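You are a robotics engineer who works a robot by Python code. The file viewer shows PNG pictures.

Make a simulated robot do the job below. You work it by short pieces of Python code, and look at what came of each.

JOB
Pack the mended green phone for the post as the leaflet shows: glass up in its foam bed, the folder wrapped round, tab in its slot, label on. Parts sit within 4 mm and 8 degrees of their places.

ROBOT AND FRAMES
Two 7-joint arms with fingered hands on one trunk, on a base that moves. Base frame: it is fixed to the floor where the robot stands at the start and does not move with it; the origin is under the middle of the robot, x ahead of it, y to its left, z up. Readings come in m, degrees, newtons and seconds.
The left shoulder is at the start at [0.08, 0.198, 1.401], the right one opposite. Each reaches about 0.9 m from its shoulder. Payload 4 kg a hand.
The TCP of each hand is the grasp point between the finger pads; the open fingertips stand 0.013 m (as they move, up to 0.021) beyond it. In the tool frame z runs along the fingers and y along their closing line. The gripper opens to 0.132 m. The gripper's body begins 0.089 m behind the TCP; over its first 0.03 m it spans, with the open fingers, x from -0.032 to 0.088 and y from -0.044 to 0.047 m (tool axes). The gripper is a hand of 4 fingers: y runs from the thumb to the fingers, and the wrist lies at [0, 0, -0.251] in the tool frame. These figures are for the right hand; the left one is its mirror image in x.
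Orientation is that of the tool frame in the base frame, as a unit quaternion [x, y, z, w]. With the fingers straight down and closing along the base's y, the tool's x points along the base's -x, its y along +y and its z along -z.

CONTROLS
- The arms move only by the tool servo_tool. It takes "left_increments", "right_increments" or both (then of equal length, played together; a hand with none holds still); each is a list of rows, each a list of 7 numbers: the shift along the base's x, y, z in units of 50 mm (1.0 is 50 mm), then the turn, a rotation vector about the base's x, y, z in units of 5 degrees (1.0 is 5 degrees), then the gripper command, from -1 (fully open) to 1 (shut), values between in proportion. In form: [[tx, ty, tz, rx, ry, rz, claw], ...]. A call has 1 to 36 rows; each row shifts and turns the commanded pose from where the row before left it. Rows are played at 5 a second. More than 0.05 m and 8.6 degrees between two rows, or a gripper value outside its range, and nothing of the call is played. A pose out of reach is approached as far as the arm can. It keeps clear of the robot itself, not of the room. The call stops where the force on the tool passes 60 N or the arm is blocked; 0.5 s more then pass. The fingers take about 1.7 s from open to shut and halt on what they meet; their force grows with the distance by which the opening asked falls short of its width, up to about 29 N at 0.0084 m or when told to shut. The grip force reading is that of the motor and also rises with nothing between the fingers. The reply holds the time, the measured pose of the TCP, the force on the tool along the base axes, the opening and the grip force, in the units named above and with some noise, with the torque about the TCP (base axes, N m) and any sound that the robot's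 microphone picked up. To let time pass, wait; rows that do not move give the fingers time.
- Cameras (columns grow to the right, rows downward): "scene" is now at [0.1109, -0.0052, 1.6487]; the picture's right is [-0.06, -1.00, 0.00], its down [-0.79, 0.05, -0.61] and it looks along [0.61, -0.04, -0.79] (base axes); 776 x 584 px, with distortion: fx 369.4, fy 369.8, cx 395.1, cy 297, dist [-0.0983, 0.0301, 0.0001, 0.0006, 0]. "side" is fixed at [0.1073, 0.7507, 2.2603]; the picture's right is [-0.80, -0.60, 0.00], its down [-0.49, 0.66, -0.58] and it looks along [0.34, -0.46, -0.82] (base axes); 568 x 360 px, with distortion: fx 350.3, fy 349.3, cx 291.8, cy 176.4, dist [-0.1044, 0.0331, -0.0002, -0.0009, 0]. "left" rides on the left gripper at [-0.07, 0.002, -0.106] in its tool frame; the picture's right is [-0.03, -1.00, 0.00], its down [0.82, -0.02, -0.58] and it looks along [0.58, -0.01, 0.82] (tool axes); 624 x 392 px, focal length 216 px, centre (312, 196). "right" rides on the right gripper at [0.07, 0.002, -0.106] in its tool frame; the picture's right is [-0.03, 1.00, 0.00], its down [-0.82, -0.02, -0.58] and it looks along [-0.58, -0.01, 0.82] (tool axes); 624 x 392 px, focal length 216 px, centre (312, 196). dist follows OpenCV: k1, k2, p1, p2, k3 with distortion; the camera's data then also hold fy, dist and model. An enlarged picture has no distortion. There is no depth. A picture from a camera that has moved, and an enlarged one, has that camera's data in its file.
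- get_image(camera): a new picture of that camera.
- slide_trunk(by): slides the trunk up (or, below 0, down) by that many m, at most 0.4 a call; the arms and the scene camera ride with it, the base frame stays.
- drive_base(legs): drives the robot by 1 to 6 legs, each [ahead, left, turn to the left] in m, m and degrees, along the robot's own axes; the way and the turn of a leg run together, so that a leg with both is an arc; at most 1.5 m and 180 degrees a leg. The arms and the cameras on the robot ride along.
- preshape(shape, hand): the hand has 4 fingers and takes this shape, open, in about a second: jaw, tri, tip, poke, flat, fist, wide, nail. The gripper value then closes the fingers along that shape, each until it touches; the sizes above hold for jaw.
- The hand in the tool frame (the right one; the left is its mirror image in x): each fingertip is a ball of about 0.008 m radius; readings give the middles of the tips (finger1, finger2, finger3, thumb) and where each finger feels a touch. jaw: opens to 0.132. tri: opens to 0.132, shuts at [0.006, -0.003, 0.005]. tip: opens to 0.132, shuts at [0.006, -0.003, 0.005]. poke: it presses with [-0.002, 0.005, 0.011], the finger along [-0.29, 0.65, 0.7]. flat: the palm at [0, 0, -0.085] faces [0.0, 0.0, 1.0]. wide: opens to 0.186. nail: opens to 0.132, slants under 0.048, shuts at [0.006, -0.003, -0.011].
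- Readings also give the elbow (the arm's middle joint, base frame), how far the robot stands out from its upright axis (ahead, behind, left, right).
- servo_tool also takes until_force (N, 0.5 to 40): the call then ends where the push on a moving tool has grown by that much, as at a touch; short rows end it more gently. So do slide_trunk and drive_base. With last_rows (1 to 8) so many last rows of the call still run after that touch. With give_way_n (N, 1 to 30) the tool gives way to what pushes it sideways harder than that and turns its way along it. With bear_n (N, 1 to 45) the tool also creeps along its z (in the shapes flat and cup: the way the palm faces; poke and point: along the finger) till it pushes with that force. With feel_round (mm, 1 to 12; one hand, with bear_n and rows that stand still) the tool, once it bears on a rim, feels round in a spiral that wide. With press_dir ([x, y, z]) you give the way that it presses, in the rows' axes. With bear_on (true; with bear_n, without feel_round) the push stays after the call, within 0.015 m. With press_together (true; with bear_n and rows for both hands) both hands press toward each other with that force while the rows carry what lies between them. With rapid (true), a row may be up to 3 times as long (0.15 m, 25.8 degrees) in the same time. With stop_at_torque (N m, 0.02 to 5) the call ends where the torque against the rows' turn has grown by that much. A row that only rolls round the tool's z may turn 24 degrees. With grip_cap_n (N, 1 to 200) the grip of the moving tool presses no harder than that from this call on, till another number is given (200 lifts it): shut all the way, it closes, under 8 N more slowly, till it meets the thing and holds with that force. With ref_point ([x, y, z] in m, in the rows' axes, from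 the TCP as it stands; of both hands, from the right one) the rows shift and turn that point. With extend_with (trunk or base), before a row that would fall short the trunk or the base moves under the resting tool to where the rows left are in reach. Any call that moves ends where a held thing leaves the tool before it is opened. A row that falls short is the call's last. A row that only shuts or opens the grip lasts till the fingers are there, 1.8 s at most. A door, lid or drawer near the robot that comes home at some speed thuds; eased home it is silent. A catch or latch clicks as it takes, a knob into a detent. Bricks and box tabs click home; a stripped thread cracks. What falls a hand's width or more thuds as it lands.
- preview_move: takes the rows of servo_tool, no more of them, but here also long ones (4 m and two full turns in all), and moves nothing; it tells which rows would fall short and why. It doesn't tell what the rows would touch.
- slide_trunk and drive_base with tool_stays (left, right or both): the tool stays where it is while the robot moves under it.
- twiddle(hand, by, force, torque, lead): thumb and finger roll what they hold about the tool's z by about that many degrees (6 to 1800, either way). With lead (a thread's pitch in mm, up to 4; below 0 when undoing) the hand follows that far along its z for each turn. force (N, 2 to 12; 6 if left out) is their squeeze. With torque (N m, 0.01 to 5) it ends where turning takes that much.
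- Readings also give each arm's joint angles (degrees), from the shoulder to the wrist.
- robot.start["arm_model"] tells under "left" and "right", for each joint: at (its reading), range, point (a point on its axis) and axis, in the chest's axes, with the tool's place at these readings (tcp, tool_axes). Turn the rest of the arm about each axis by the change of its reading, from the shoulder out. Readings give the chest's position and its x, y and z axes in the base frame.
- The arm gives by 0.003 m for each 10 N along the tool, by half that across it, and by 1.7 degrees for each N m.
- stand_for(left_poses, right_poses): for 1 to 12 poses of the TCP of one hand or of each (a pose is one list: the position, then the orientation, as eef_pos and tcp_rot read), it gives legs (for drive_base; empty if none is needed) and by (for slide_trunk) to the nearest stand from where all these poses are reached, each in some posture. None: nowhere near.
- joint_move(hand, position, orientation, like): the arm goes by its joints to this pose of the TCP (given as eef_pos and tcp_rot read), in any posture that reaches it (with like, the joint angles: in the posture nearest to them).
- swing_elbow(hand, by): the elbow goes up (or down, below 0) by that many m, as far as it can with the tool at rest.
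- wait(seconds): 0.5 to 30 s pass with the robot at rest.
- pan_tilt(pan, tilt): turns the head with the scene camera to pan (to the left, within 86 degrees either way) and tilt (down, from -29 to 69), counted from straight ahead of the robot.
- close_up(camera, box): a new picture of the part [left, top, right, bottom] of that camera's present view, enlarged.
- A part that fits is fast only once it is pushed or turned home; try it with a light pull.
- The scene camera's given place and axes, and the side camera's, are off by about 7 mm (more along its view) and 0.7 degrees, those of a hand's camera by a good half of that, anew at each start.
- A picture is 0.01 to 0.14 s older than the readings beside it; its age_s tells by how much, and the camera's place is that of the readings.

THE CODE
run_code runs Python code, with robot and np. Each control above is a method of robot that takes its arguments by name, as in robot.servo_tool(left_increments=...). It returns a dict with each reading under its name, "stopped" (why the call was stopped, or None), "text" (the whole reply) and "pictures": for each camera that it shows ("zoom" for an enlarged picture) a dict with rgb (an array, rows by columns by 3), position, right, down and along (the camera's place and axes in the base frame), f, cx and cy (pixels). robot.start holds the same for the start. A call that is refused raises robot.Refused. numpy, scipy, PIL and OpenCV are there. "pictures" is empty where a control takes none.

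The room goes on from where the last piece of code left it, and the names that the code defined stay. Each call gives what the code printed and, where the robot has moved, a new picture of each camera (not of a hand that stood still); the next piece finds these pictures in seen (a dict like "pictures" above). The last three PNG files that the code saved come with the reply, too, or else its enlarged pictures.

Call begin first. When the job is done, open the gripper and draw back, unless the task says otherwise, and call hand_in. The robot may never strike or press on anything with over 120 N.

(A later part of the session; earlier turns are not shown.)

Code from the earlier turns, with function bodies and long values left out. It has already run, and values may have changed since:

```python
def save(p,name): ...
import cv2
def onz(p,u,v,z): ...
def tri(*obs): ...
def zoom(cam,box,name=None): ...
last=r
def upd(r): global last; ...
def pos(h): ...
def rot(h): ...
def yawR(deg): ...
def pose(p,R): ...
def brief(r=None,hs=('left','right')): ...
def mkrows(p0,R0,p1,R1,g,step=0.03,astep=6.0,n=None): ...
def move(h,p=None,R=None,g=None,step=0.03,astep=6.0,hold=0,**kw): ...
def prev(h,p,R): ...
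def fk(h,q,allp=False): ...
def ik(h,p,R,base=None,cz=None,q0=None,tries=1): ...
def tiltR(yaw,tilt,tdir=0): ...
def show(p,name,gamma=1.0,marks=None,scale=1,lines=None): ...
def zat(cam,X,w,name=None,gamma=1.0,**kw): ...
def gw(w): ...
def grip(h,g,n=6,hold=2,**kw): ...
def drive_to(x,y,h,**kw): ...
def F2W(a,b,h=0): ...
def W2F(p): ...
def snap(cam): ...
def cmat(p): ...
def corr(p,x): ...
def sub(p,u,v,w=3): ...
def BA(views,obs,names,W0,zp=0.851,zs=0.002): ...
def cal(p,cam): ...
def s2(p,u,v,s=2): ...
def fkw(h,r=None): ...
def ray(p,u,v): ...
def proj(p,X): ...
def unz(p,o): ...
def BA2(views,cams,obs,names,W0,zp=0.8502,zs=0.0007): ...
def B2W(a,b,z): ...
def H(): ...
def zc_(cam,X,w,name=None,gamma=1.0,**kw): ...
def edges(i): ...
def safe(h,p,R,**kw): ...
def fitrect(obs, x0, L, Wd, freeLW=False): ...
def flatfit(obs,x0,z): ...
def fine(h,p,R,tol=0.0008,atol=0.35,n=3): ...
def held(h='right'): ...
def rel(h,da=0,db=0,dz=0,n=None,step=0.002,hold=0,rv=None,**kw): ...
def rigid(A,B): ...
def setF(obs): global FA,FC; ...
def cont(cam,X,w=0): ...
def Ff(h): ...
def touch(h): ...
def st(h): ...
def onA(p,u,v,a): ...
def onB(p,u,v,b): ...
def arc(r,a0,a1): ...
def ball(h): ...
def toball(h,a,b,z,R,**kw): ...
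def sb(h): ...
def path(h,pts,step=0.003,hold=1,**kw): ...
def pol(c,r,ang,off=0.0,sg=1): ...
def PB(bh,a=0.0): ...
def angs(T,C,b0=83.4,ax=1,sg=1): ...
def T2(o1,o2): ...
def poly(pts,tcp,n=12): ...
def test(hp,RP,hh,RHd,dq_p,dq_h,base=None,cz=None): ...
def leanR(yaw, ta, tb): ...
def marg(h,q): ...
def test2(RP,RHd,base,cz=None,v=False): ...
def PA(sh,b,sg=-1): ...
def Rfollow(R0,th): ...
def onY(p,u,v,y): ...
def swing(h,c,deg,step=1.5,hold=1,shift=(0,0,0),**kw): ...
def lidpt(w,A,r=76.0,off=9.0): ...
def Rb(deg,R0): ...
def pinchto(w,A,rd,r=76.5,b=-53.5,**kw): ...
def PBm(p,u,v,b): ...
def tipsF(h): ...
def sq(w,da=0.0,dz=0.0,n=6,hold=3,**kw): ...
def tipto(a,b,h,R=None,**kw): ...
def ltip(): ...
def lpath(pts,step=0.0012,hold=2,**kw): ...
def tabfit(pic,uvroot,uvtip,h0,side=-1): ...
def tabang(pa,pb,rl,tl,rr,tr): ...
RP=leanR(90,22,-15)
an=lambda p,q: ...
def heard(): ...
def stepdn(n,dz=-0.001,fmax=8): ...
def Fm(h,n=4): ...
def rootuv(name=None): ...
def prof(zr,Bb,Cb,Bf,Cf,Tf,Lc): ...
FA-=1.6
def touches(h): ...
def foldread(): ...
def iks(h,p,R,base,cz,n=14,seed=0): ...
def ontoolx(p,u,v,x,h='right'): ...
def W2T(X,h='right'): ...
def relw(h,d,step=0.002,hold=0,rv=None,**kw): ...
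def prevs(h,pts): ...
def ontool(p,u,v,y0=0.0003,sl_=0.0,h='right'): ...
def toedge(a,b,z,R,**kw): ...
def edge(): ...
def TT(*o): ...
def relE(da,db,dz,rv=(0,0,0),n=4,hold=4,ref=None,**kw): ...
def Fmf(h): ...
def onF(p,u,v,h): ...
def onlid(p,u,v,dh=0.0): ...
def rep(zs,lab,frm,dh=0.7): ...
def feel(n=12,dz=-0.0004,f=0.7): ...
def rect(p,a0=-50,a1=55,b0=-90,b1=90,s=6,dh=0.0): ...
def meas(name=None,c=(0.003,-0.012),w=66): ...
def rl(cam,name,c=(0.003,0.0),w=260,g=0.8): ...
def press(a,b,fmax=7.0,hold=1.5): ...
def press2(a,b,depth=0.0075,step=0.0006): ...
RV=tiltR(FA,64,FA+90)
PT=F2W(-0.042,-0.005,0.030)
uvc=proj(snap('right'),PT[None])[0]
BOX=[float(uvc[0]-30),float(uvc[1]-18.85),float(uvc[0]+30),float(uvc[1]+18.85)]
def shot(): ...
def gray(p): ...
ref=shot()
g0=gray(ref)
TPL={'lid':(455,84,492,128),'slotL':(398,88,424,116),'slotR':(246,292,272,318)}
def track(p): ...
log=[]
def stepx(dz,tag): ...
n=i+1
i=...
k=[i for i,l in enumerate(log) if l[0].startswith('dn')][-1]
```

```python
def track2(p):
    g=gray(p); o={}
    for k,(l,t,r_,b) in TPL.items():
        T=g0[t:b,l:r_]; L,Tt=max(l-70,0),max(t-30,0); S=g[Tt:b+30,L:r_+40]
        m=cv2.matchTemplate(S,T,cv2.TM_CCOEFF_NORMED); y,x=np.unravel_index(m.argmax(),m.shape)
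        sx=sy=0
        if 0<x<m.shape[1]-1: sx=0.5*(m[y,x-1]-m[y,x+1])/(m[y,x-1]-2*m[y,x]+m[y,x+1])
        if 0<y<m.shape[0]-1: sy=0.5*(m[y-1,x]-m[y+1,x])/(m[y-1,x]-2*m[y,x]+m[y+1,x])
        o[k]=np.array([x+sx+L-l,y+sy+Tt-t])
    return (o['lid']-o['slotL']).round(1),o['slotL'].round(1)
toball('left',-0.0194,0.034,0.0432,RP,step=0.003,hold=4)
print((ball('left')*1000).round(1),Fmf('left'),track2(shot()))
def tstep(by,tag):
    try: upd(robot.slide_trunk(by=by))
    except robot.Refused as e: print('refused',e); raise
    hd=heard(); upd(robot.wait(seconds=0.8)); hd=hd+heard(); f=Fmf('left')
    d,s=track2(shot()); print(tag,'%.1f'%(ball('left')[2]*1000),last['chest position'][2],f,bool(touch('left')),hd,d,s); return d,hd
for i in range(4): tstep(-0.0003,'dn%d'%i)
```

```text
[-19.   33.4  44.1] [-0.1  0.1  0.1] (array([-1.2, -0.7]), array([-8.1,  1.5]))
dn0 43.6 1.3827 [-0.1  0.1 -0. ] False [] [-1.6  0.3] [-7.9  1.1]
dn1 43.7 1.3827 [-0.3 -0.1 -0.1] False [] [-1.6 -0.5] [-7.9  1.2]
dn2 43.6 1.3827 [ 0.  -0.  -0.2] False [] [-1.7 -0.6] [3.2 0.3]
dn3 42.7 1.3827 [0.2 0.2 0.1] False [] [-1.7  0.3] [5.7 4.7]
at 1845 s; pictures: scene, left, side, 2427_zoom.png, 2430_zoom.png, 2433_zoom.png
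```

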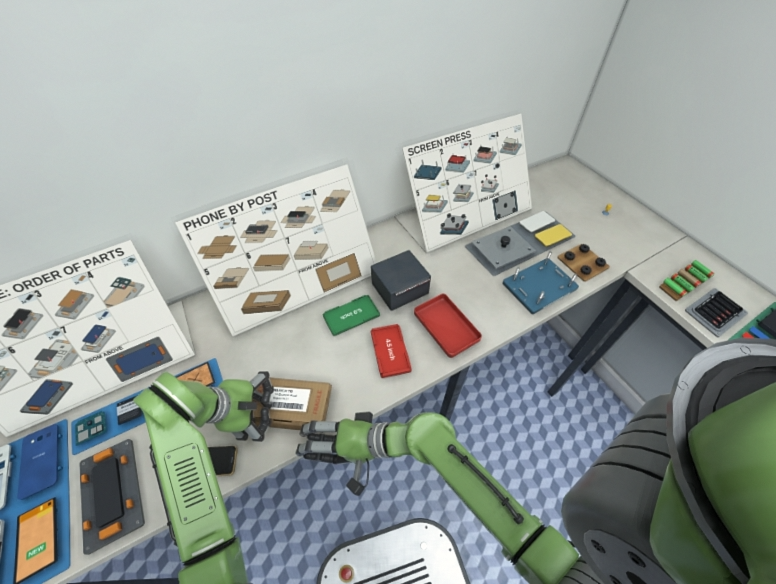

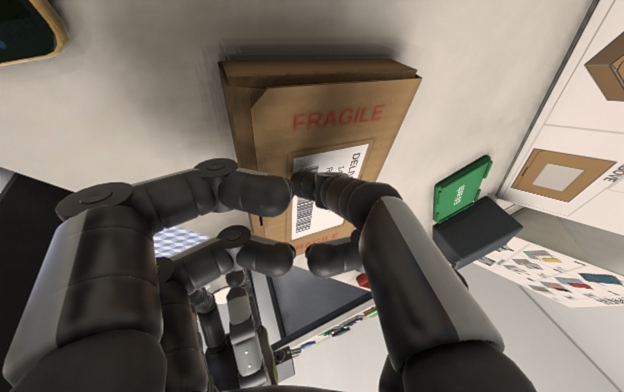

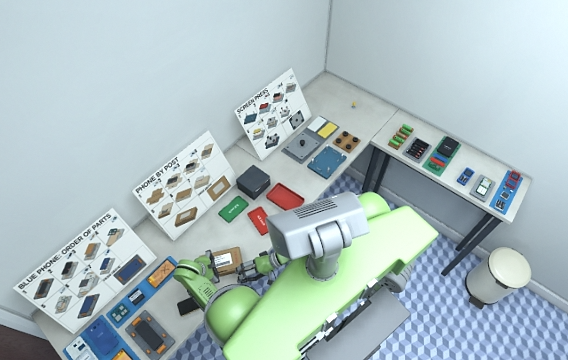

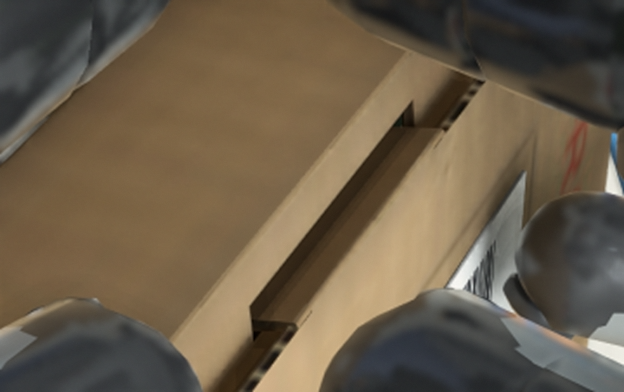

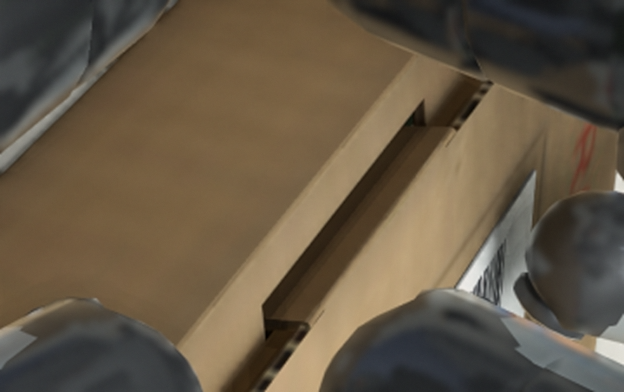

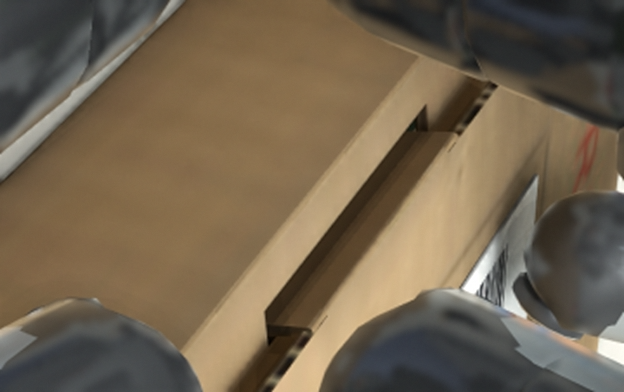

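```python
walk=[]
def wstep(dz):
    rel('left',0,0,dz,step=0.002,hold=4); hd=heard(); f=Fmf('left'); d,s=track2(shot())
    walk.append((dz,d[0],d[1],f[2],f[0],hd)); print('%+.1f'%(dz*1000),'lvl %.1f y %.1f'%tuple(d),'Fz %.1f Fa %.1f'%(f[2],f[0]),bool(touch('left')),hd); return d[0],f
for cyc in range(3):
    print('cycle',cyc)
    for i in range(20):
        l,f=wstep(-0.0003)
        if l<-20 or f[2]>2.5: break
    for i in range(20):
        l,f=wstep(0.0003)
        if l>-2.6 and not touch('left'): break
rel('left',0,0,0.006,step=0.003)
show(shot(),'a.png',0.7)
```

```text
cycle 0
-0.3 lvl -1.7 y 0.3 Fz 0.1 Fa 0.1 False []
-0.3 lvl -1.7 y 0.3 Fz -0.1 Fa 0.1 False []
-0.3 lvl -2.1 y -0.2 Fz 0.1 Fa -0.2 False []
-0.3 lvl -2.1 y -0.1 Fz 0.0 Fa -0.4 False []
-0.3 lvl -2.1 y -0.1 Fz 0.1 Fa 0.0 False []
-0.3 lvl -6.0 y -2.1 Fz 1.2 Fa 0.1 True []
-0.3 lvl -18.1 y -9.9 Fz 1.2 Fa -0.0 True ['heard: click']
-0.3 lvl -17.3 y -8.4 Fz 1.0 Fa -0.7 True []
-0.3 lvl -16.7 y -8.5 Fz 1.0 Fa 0.0 True []
-0.3 lvl -19.2 y -9.4 Fz 1.0 Fa -0.4 True []
-0.3 lvl -73.1 y -34.8 Fz 1.4 Fa -0.3 True []
+0.3 lvl -73.1 y -35.1 Fz 1.6 Fa 0.2 True []
+0.3 lvl -73.7 y -34.6 Fz 0.9 Fa -0.0 True []
+0.3 lvl -73.2 y -36.2 Fz 1.3 Fa 0.3 True []
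+0.3 lvl -19.9 y -9.1 Fz 0.6 Fa 0.1 True []
+0.3 lvl -15.0 y -7.1 Fz 1.2 Fa 0.2 True []
+0.3 lvl -13.7 y -7.6 Fz 0.9 Fa -0.0 True []
+0.3 lvl -10.9 y -4.8 Fz 1.0 Fa 0.0 True []
+0.3 lvl -3.8 y -2.2 Fz 0.4 Fa 0.5 True ['heard: click']
+0.3 lvl -5.4 y -2.9 Fz 1.0 Fa -0.1 True []
+0.3 lvl -3.0 y -0.1 Fz -0.1 Fa -0.2 False []
+0.3 lvl -3.1 y -0.1 Fz 0.4 Fa 0.2 False []
+0.3 lvl -2.3 y 0.6 Fz -0.1 Fa -0.0 False []
cycle 1
-0.3 lvl -2.2 y -0.2 Fz -0.0 Fa -0.2 False []
-0.3 lvl -2.2 y -0.1 Fz 0.1 Fa -0.2 False []
-0.3 lvl -2.8 y -0.0 Fz 0.3 Fa -0.2 False []
-0.3 lvl -2.8 y 0.2 Fz 0.2 Fa -0.5 False []
-0.3 lvl -2.6 y -0.2 Fz 0.8 Fa 0.2 True []
-0.3 lvl -2.9 y 0.1 Fz 0.0 Fa 0.2 True []
-0.3 lvl -3.8 y 0.1 Fz 1.0 Fa 0.2 True []
-0.3 lvl -15.8 y -7.7 Fz 1.6 Fa -0.5 True ['heard: click']
-0.3 lvl -16.6 y -8.3 Fz 1.6 Fa -0.2 True []
-0.3 lvl -18.1 y -9.1 Fz 1.1 Fa -0.2 True []
-0.3 lvl -17.8 y -8.6 Fz 1.1 Fa 0.2 True []
-0.3 lvl -73.2 y -35.3 Fz 1.7 Fa -0.7 True []
+0.3 lvl -72.4 y -37.3 Fz 2.4 Fa -0.8 True []
+0.3 lvl -73.1 y -35.2 Fz 1.9 Fa -0.1 True []
+0.3 lvl -73.1 y -35.1 Fz 1.8 Fa 0.1 True []
+0.3 lvl -17.9 y -8.1 Fz 1.0 Fa 0.1 True []
+0.3 lvl -14.0 y -6.1 Fz 0.7 Fa -0.5 True []
+0.3 lvl -18.2 y -9.2 Fz 1.2 Fa -0.2 True []
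+0.3 lvl -6.0 y -2.7 Fz 0.6 Fa -0.1 True ['heard: click']
+0.3 lvl -10.9 y -3.2 Fz 1.6 Fa -0.2 True ['heard: click']
+0.3 lvl -4.4 y 0.4 Fz 0.3 Fa -0.1 False ['heard: click']
+0.3 lvl -3.9 y -0.8 Fz 0.1 Fa 0.1 False []
+0.3 lvl -3.9 y -0.8 Fz -0.0 Fa -0.1 True []
+0.3 lvl -4.1 y 0.5 Fz -0.3 Fa 0.3 False []
+0.3 lvl -4.0 y 0.6 Fz 0.1 Fa -0.1 False []
+0.3 lvl -4.0 y 0.6 Fz -0.2 Fa -0.1 False []
+0.3 lvl -3.4 y 0.6 Fz -0.5 Fa 0.1 False []
+0.3 lvl -4.0 y 0.6 Fz -0.2 Fa 0.1 False []
+0.3 lvl -3.4 y 0.6 Fz -0.3 Fa -0.3 False []
+0.3 lvl -4.0 y 0.6 Fz 0.0 Fa 0.1 False []
+0.3 lvl -4.0 y 0.6 Fz -0.2 Fa -0.3 False []
+0.3 lvl -4.1 y 0.5 Fz -0.2 Fa -0.1 False []
cycle 2
-0.3 lvl -4.1 y 0.5 Fz 0.0 Fa 0.1 False []
-0.3 lvl -4.0 y 0.6 Fz -0.2 Fa -0.1 False []
-0.3 lvl -4.1 y 0.5 Fz 0.0 Fa 0.2 False []
-0.3 lvl -3.0 y -0.7 Fz 0.1 Fa 0.1 False []
-0.3 lvl -4.1 y 0.6 Fz -0.0 Fa -0.3 False []
-0.3 lvl -4.1 y 0.6 Fz 0.0 Fa -0.3 False []
-0.3 lvl -4.0 y 0.6 Fz -0.1 Fa 0.2 False []
-0.3 lvl -4.1 y 0.5 Fz 0.1 Fa 0.1 False []
-0.3 lvl -3.7 y 0.2 Fz -0.2 Fa 0.0 False []
-0.3 lvl -4.1 y 0.5 Fz -0.0 Fa -0.0 False []
-0.3 lvl -4.3 y -0.6 Fz 1.1 Fa 0.3 True []
-0.3 lvl -4.3 y -0.5 Fz 0.5 Fa -0.1 True []
-0.3 lvl -4.0 y -0.7 Fz 1.2 Fa -0.5 True []
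-0.3 lvl -17.6 y -7.6 Fz 1.3 Fa 0.1 True ['heard: click']
-0.3 lvl -19.1 y -9.1 Fz 1.2 Fa 0.4 True []
-0.3 lvl -19.7 y -8.7 Fz 1.0 Fa 0.4 True []
-0.3 lvl -19.3 y -9.3 Fz 1.0 Fa -0.1 True []
-0.3 lvl -18.8 y -8.0 Fz 1.0 Fa -0.4 True []
-0.3 lvl -73.0 y -35.8 Fz 2.3 Fa -0.2 True []
+0.3 lvl -73.0 y -34.7 Fz 2.3 Fa 0.5 True []
+0.3 lvl -73.0 y -34.9 Fz 0.8 Fa -0.1 True []
+0.3 lvl -74.0 y -35.3 Fz 0.7 Fa 0.1 True []
+0.3 lvl -12.6 y -4.6 Fz 1.0 Fa 0.0 True []
+0.3 lvl -13.2 y -5.2 Fz 0.9 Fa 0.4 True []
+0.3 lvl -13.5 y -5.4 Fz 1.3 Fa -0.2 True []
+0.3 lvl -6.7 y -2.3 Fz 0.7 Fa 0.1 True []
+0.3 lvl -5.8 y -1.5 Fz 1.1 Fa 0.1 False ['heard: click']
+0.3 lvl -4.7 y -0.5 Fz 0.3 Fa -0.1 True []
+0.3 lvl -4.6 y 0.3 Fz 0.1 Fa 0.2 False []
+0.3 lvl -4.0 y -0.7 Fz -0.0 Fa -0.0 False []
+0.3 lvl -4.5 y 0.5 Fz -0.0 Fa 0.2 False []
+0.3 lvl -4.0 y -0.7 Fz -0.1 Fa 0.2 False []
+0.3 lvl -4.5 y 0.5 Fz 0.2 Fa -0.1 False []
+0.3 lvl -4.5 y 0.5 Fz -0.1 Fa -0.3 False []
+0.3 lvl -4.5 y 0.5 Fz -0.1 Fa -0.2 False []
+0.3 lvl -5.1 y 0.5 Fz 0.3 Fa -0.0 False []
+0.3 lvl -4.0 y -0.8 Fz -0.3 Fa 0.1 False []
+0.3 lvl -4.5 y 0.4 Fz -0.1 Fa 0.0 False []
+0.3 lvl -4.1 y -0.8 Fz -0.1 Fa -0.1 False []
at 1953 s; pictures: scene, left, side, a.png
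```

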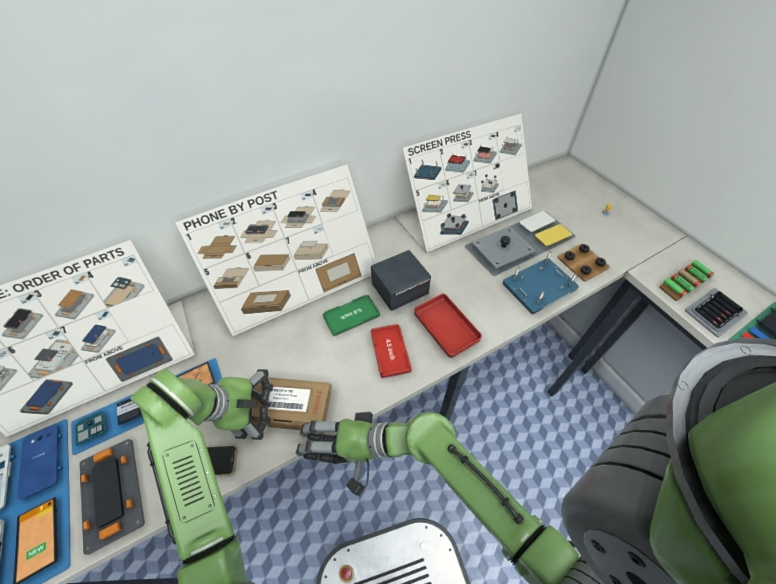

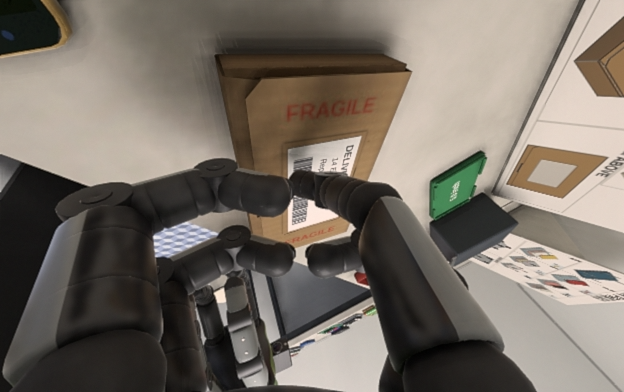

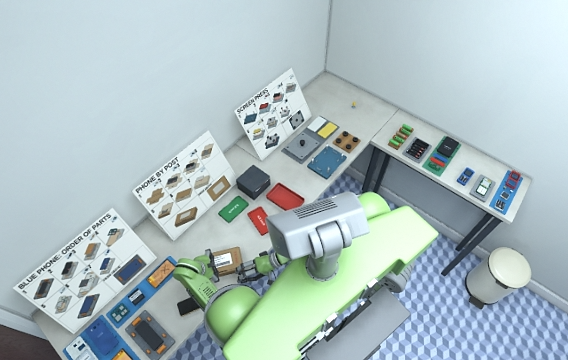

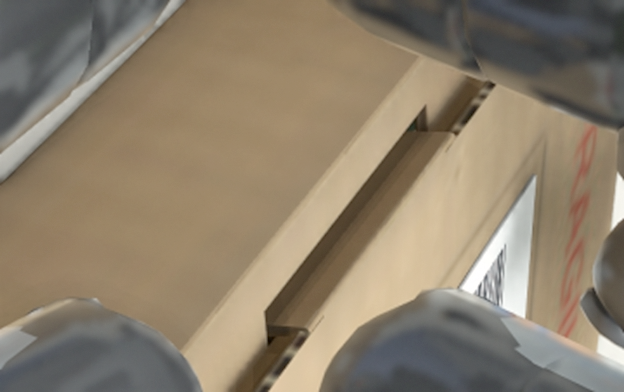

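```python
def track3(p,prev=(0,0)):
    g=gray(p); o={}
    def tm(k,c,rx,ry):
        l,t,r_,b=TPL[k]; L,Tt=int(max(l+c[0]-rx,0)),int(max(t+c[1]-ry,0)); S=g[Tt:int(b+c[1]+ry),L:int(r_+c[0]+rx)]
        m=cv2.matchTemplate(S,g0[t:b,l:r_],cv2.TM_CCOEFF_NORMED); y,x=np.unravel_index(m.argmax(),m.shape); sx=sy=0
        if 0<x<m.shape[1]-1: sx=0.5*(m[y,x-1]-m[y,x+1])/(m[y,x-1]-2*m[y,x]+m[y,x+1])
        if 0<y<m.shape[0]-1: sy=0.5*(m[y-1,x]-m[y+1,x])/(m[y-1,x]-2*m[y,x]+m[y+1,x])
        return np.array([x+sx+L-l,y+sy+Tt-t]),m.max()
    s,_=tm('slotL',(0,0),35,25); l,sc=tm('lid',np.round(s+[-5,-8]),27,22)
    return (l-s).round(1),s.round(1),round(float(sc),2)
pics=[]
def xstep(da,dz,db=0):
    rel('left',da/1000,db/1000,dz/1000,step=0.002,hold=5); hd=heard(); f=Fmf('left'); p=shot(); pics.append(p); d,s,sc=track3(p)
    print('%+.1f %+.1f'%(da,dz),'lvl %.1f y %.1f'%tuple(d),'slot',s,sc,'Fz %.1f Fa %.1f'%(f[2],f[0]),bool(touch('left')),hd); return d,f
toball('left',-0.0174,0.034,0.0435,RP,step=0.003,hold=3)
for i in range(14):
    d,f=xstep(0,-0.5)
    if d[0]<-13: break
xstep(-1,0); xstep(-1,0)
for i in range(12):
    d,f=xstep(-0.4,0.3)
    if d[0]>6 or (not touch('left') and f[2]<0.4): break
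show(pics[-2],'a.png',0.7); show(pics[-1],'b.png',0.7)
```

```text
+0.0 -0.5 lvl -5.1 y 0.4 slot [5.9 5.2] 1.0 Fz -0.0 Fa -0.3 False []
+0.0 -0.5 lvl -4.0 y -0.8 slot [5.2 6. ] 1.0 Fz 0.3 Fa 0.0 False []
+0.0 -0.5 lvl -4.5 y 0.4 slot [6.  5.1] 1.0 Fz -0.1 Fa 0.1 False []
+0.0 -0.5 lvl -5.1 y -0.2 slot [5.9 5.2] 1.0 Fz 0.6 Fa -0.1 True []
+0.0 -0.5 lvl -16.9 y -7.1 slot [4.3 5.5] 0.94 Fz 0.9 Fa -0.0 True ['heard: click']
-1.0 +0.0 lvl -8.6 y -1.6 slot [4.7 5.6] 0.99 Fz 0.9 Fa 0.2 True []
-1.0 +0.0 lvl -13.4 y -6.3 slot [4.4 5.5] 0.97 Fz 0.8 Fa 0.3 True []
-0.4 +0.3 lvl -14.2 y -6.1 slot [4.  5.8] 0.97 Fz 0.9 Fa 0.4 True []
-0.4 +0.3 lvl -9.1 y -2.2 slot [4.7 5.7] 0.99 Fz 1.1 Fa -0.1 True ['heard: click, click']
-0.4 +0.3 lvl -4.9 y -1.3 slot [4.9 5.6] 1.0 Fz 0.4 Fa 0.2 True ['heard: click']
-0.4 +0.3 lvl -4.4 y -1.1 slot [5.1 5.9] 1.0 Fz 0.1 Fa 0.2 False ['heard: click, click']
at 1970 s; pictures: scene, left, side, a.png, b.png
```

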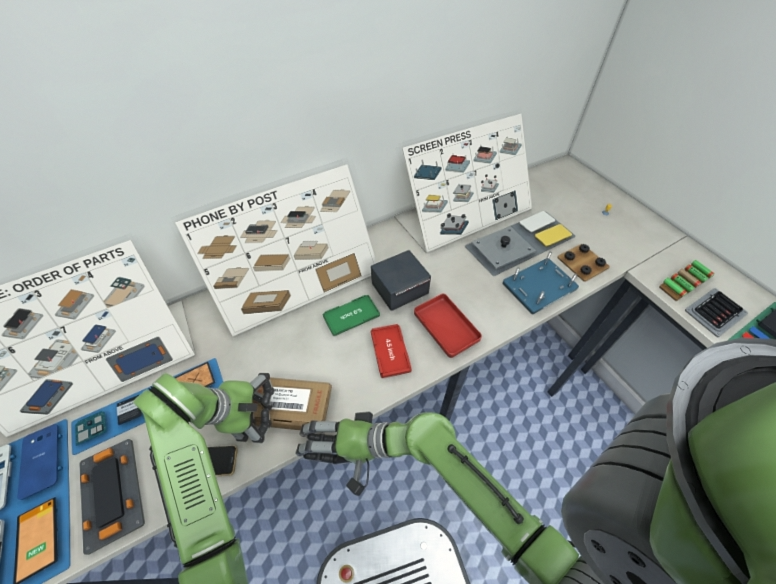

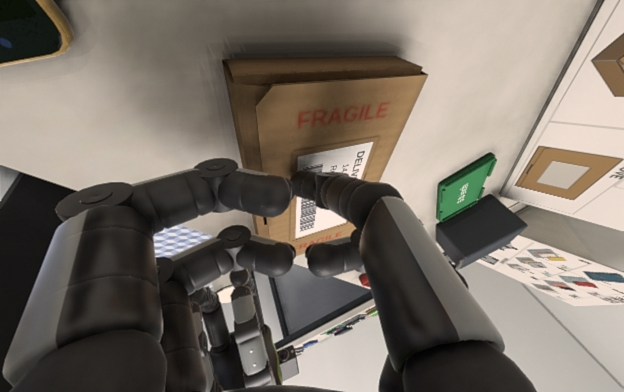

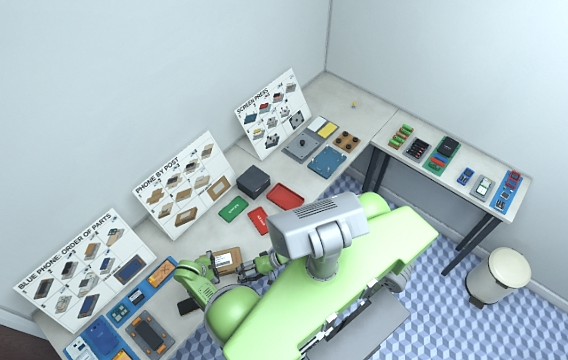

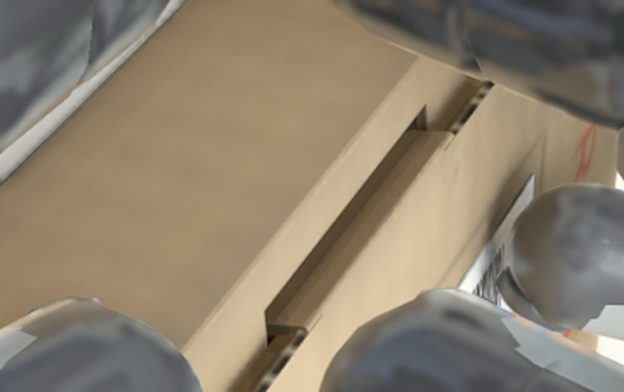

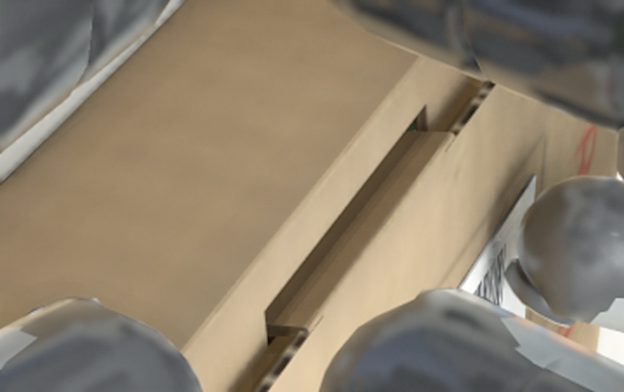

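```python
rel('left',0,0,0.008,step=0.003)
toball('left',0.004,0.0535,0.050,RP,step=0.008)
toball('left',0.004,0.0535,0.0435,RP,step=0.003,hold=4)
feel()
p0_=meas('a.png')
for i in range(4):
    rel('left',0,-0.0018,0,step=0.0009,hold=5); print((ball('left')*1000).round(1),Fmf('left'),touch('left'),heard())
    meas('b.png')
    if Fmf('left')[1]>1.5: break
```

```text
0 [ 4.1 55.  43.3] [-0.2 -0.  -0. ] [] []
1 [ 4.1 55.  43.3] [ 0.1  0.1 -0.1] [] []
2 [ 4.4 54.3 42.5] [-0.1  0.   0.3] [] []
3 [ 4.4 54.3 42.5] [ 0.1 -0.3  0.2] [] []
4 [ 4.2 53.3 42.4] [ 0.2 -0.1  0. ] [] []
5 [ 4.2 53.3 42.4] [0.1 0.2 0. ] [] []
6 [ 4.9 54.2 41.1] [ 0.1 -0.1 -0. ] [] []
7 [ 4.8 54.2 41.1] [-0.1 -0.1  0. ] [] []
8 [ 4.8 54.2 41.1] [ 0.  -0.   0.2] [] []
9 [ 4.4 53.3 40.1] [-0.1  0.3  0. ] [] []
10 [ 4.2 53.4 40.4] [0.1 0.8 1.8] ['left_touch: [-, -, -, [-0.0005, 0.0005, 0.0166]]'] ['heard: click']
{'labR_f': -36.7, 'frR_f': -49.8, 'labR_b': -44.8, 'frR_b': -49.4, 'labF_r': -19.7, 'frF_r': -25.1, 'labB_r': 30.7, 'labF_l': -21.0, 'frF_l': -25.2}
   offset a 1.1 b 5.1 turn 1.3
[ 4.  51.6 40.4] [ 0.  -0.1  2.2] ['left_touch: [-, -, -, [-0.0019, 0.0005, 0.0168]]'] ['heard: click, click']
{'labR_f': -45.9, 'frR_f': -49.9, 'labR_b': -44.9, 'frR_b': -49.4, 'labF_r': -20.3, 'frF_r': -25.6, 'labB_r': 30.3, 'labF_l': -21.6, 'frF_l': -25.8}
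   offset a 1.0 b 0.5 turn 1.3
[ 4.3 51.  40. ] [-0.   0.2  1.1] ['left_touch: [-, -, -, [-0.0015, -0.0019, 0.0161]]'] ['heard: click']
{'labR_f': -36.7, 'frR_f': -49.6, 'labR_b': -44.8, 'frR_b': -49.2, 'labF_r': -19.0, 'frF_r': -24.2, 'labB_r': 31.2, 'labF_l': -20.3, 'frF_l': -24.6}
   offset a 1.0 b 4.9 turn 1.1
[ 4.1 48.7 40.8] [0.2 0.3 1.5] ['left_touch: [-, -, -, [-0.001, 0.0017, 0.015]]'] ['heard: click']
{'labR_f': -36.9, 'frR_f': -49.8, 'labR_b': -44.8, 'frR_b': -49.4, 'labF_r': -20.1, 'frF_r': -25.4, 'labB_r': 30.4, 'labF_l': -21.4, 'frF_l': -25.6}
   offset a 1.0 b 5.0 turn 1.3
[ 2.7 47.1 41.8] [-0.6  1.4  1.9] ['left_touch: [-, -, -, [-0.0007, -0.0004, 0.0159]]'] ['heard: click, click']
{'labR_f': -37.4, 'frR_f': -50.4, 'labR_b': -45.5, 'frR_b': -50.1, 'labF_r': -19.4, 'frF_r': -24.8, 'labB_r': 31.0, 'labF_l': -20.6, 'frF_l': -24.9}
   offset a 1.0 b 5.0 turn 1.2
at 1995 s; pictures: scene, left, side, a.png, b.png
```

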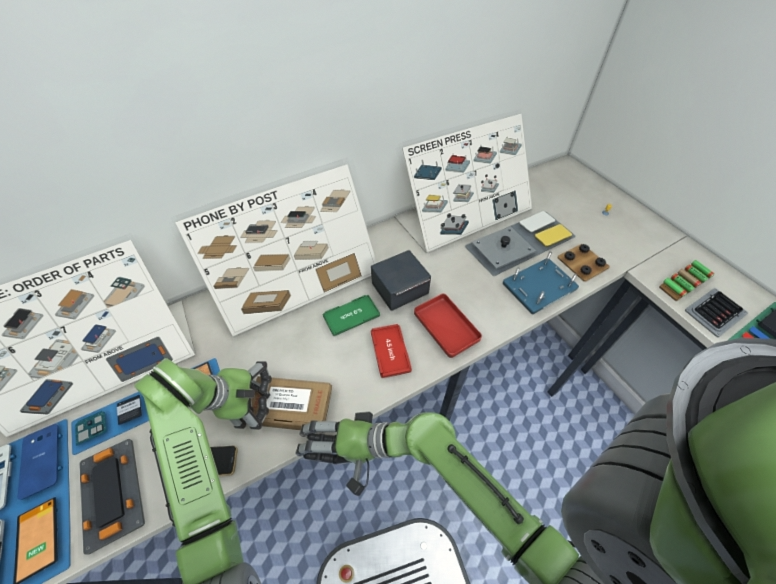

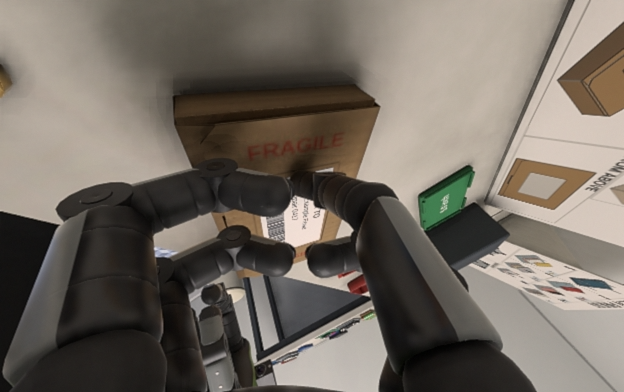

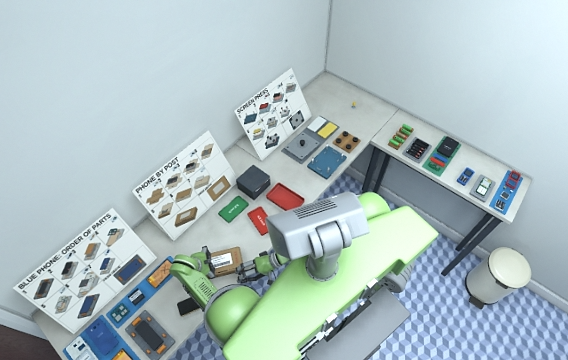

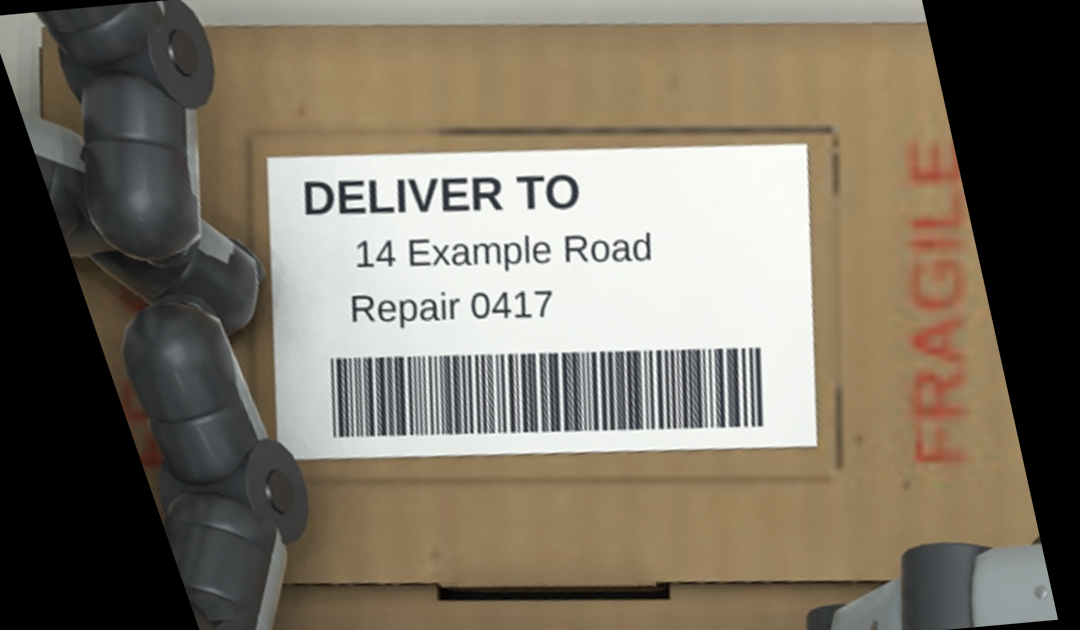

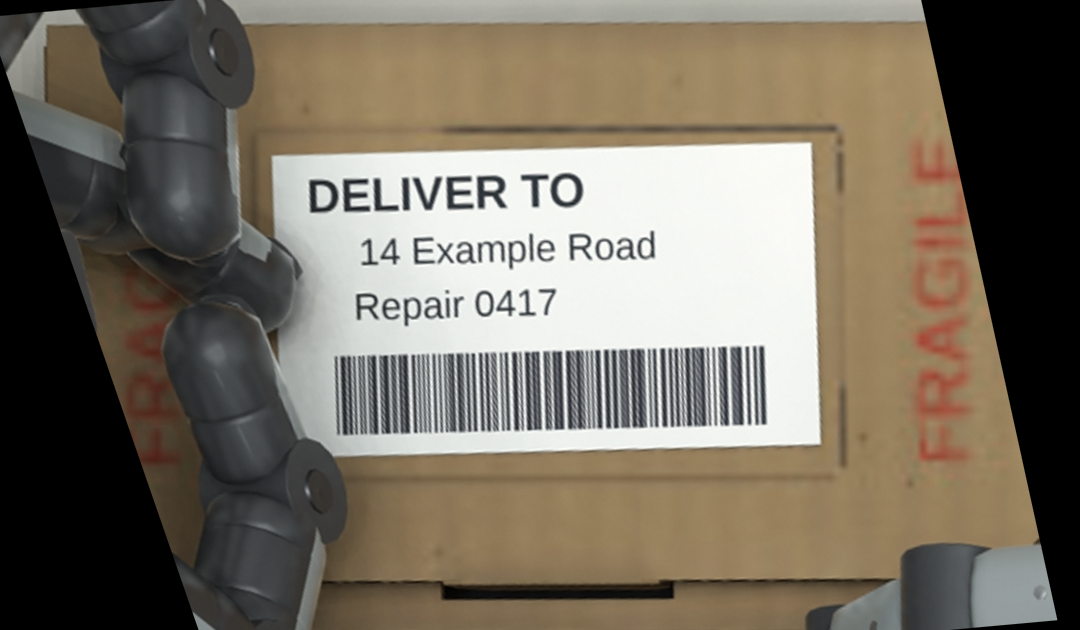

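```python
rel('left',0,0.002,0.001,step=0.001)
rel('left',0,0,0.003,step=0.0006)
rel('left',0,0,0.005,step=0.003,hold=2)
print(track3(shot()),heard())
toball('left',0.0315,0.018,0.050,RP,step=0.008)
toball('left',0.0315,0.018,0.0425,RP,step=0.003,hold=4)
feel()
pics=[]
for i in range(9):
    d,f=xstep(-0.9,0.03)
    if f[0]>1.3 or f[2]>3.2 or d[0]>8: break
show(pics[0],'a.png',0.7); show(pics[-1],'b.png',0.7)
zl=rl('left','c.png',(0.003,0.02),330)
```

```text
(array([-5.8, -0. ]), array([2.7, 9.6]), 0.99) []
0 [29.7 19.4 41.2] [ 0.   0.2 -0.3] [] []
1 [29.7 19.4 41.2] [ 0.1 -0.   0.1] [] []
2 [30.9 19.3 40.9] [-0.1  0.   0. ] [] []
3 [30.4 18.9 39.3] [-0.1 -0.   0.1] [] []
4 [30.4 18.9 39.3] [ 0.  -0.1  0.2] [] []
5 [32.  18.5 40. ] [-0.3 -0.3  0.9] ['left_touch: [-, -, -, [-0.0001, 0.0002, 0.0151]]'] []
-0.9 +0.0 lvl -5.7 y 0.2 slot [3.8 7.8] 0.95 Fz 1.4 Fa 0.5 True []
-0.9 +0.0 lvl -5.7 y -0.4 slot [2.9 8.6] 0.95 Fz 2.4 Fa 0.7 True []
-0.9 +0.0 lvl -5.9 y -0.6 slot [3. 8.] 0.95 Fz 2.0 Fa 0.9 True []
-0.9 +0.0 lvl -5.7 y -0.4 slot [2.8 8.5] 0.95 Fz 2.0 Fa 0.5 True []
-0.9 +0.0 lvl -6.1 y -0.2 slot [3.2 8.4] 0.94 Fz 2.2 Fa 0.3 True []
-0.9 +0.0 lvl -6.2 y -0.4 slot [3.3 8.4] 0.94 Fz 2.6 Fa 0.7 True []
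-0.9 +0.0 lvl -7.9 y -1.6 slot [3.  7.9] 0.94 Fz 2.6 Fa 0.9 True ['heard: click']
-0.9 +0.0 lvl -11.8 y -3.7 slot [2.1 3.1] 0.94 Fz 2.3 Fa 1.2 True []
-0.9 +0.0 lvl -18.2 y -4.9 slot [ 0.9 -8. ] 0.85 Fz 2.2 Fa 1.4 True []
at 2021 s; pictures: scene, left, side, a.png, b.png, c.png
```

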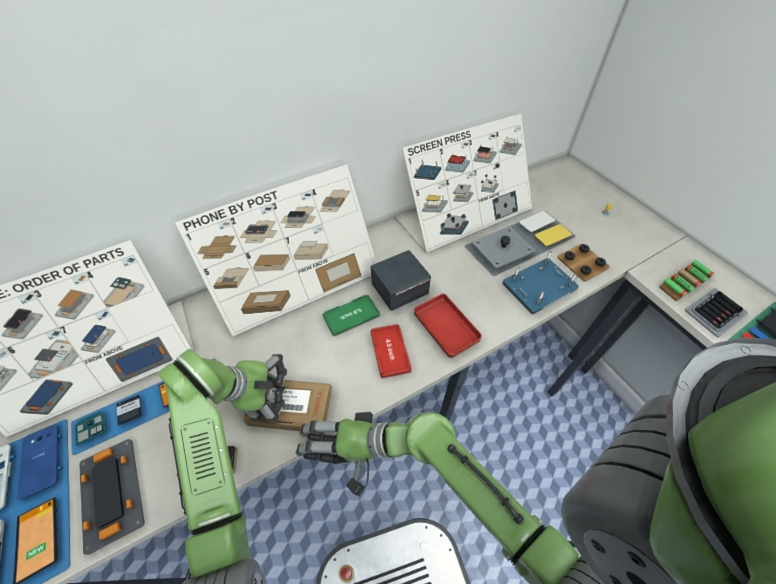

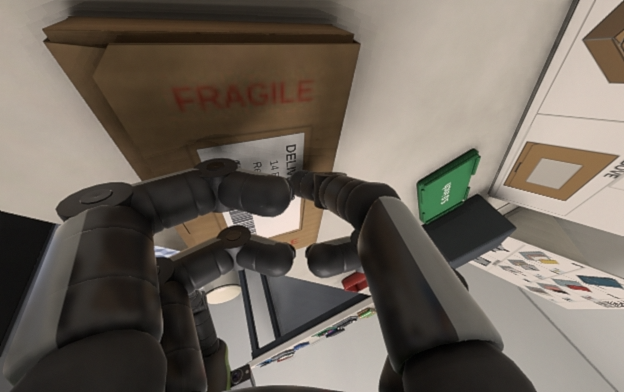

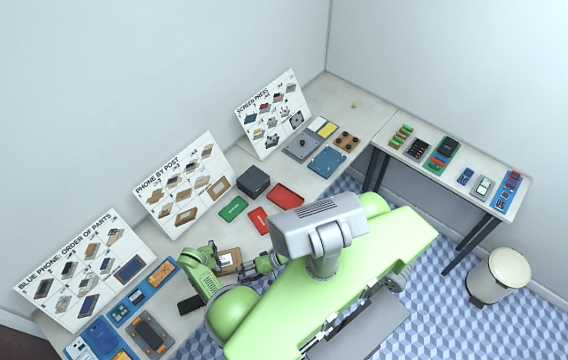

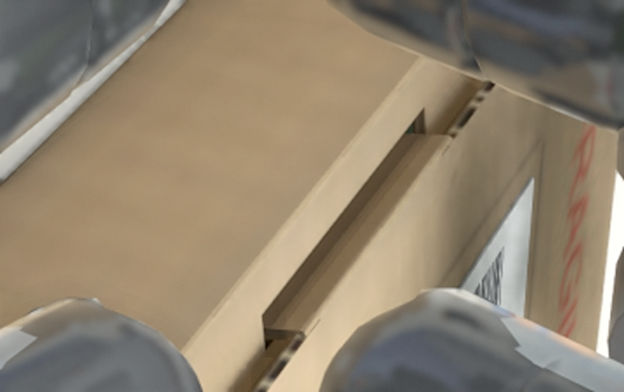

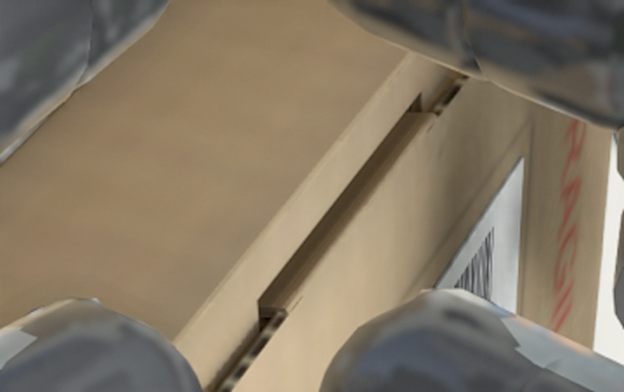

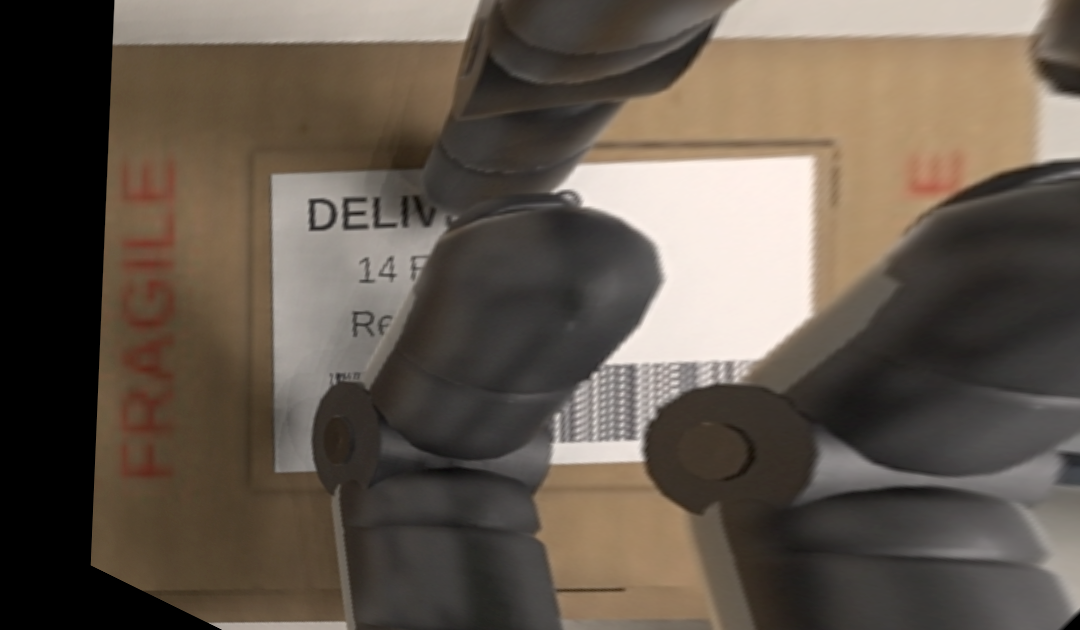

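```python
pics=[]
xstep(0.9,0)
for i in range(12):
    d,f=xstep(0.2,0.25)
    if not touch('left') and f[2]<0.4: break
rel('left',0.001,0,0.005,step=0.002,hold=2); print(heard())
for i in range(3):
    print(track3(shot())); upd(robot.wait(seconds=20)); print(heard())
p=shot(); print(track3(p)); show(p,'a.png',0.7)
```

```text
+0.9 +0.0 lvl -18.2 y -5.9 slot [ 0.1 -6.9] 0.86 Fz 2.0 Fa 0.9 True []
+0.2 +0.2 lvl -9.5 y -1.4 slot [ 0.2 -4. ] 0.93 Fz 2.2 Fa -0.2 True []
+0.2 +0.2 lvl -6.8 y 2.3 slot [ 1.7 -7.3] 0.9 Fz 1.4 Fa 0.0 False ['heard: click']
+0.2 +0.2 lvl -5.7 y 0.7 slot [ 0.9 -5.5] 0.92 Fz 0.3 Fa -0.2 True []
+0.2 +0.2 lvl -6.4 y 1.4 slot [ 2.  -6.6] 0.93 Fz 0.2 Fa 0.1 False []
[]
(array([-6.,  1.]), array([ 1.7, -6.4]), 0.95)
[]
(array([-5.5, -0.2]), array([ 1.2, -5.1]), 0.96)
[]
(array([-5.9,  1.1]), array([ 1.7, -6.3]), 0.96)
[]
(array([-5.9,  1.1]), array([ 1.7, -6.3]), 0.96)
at 2089 s; pictures: scene, left, side, a.png
```

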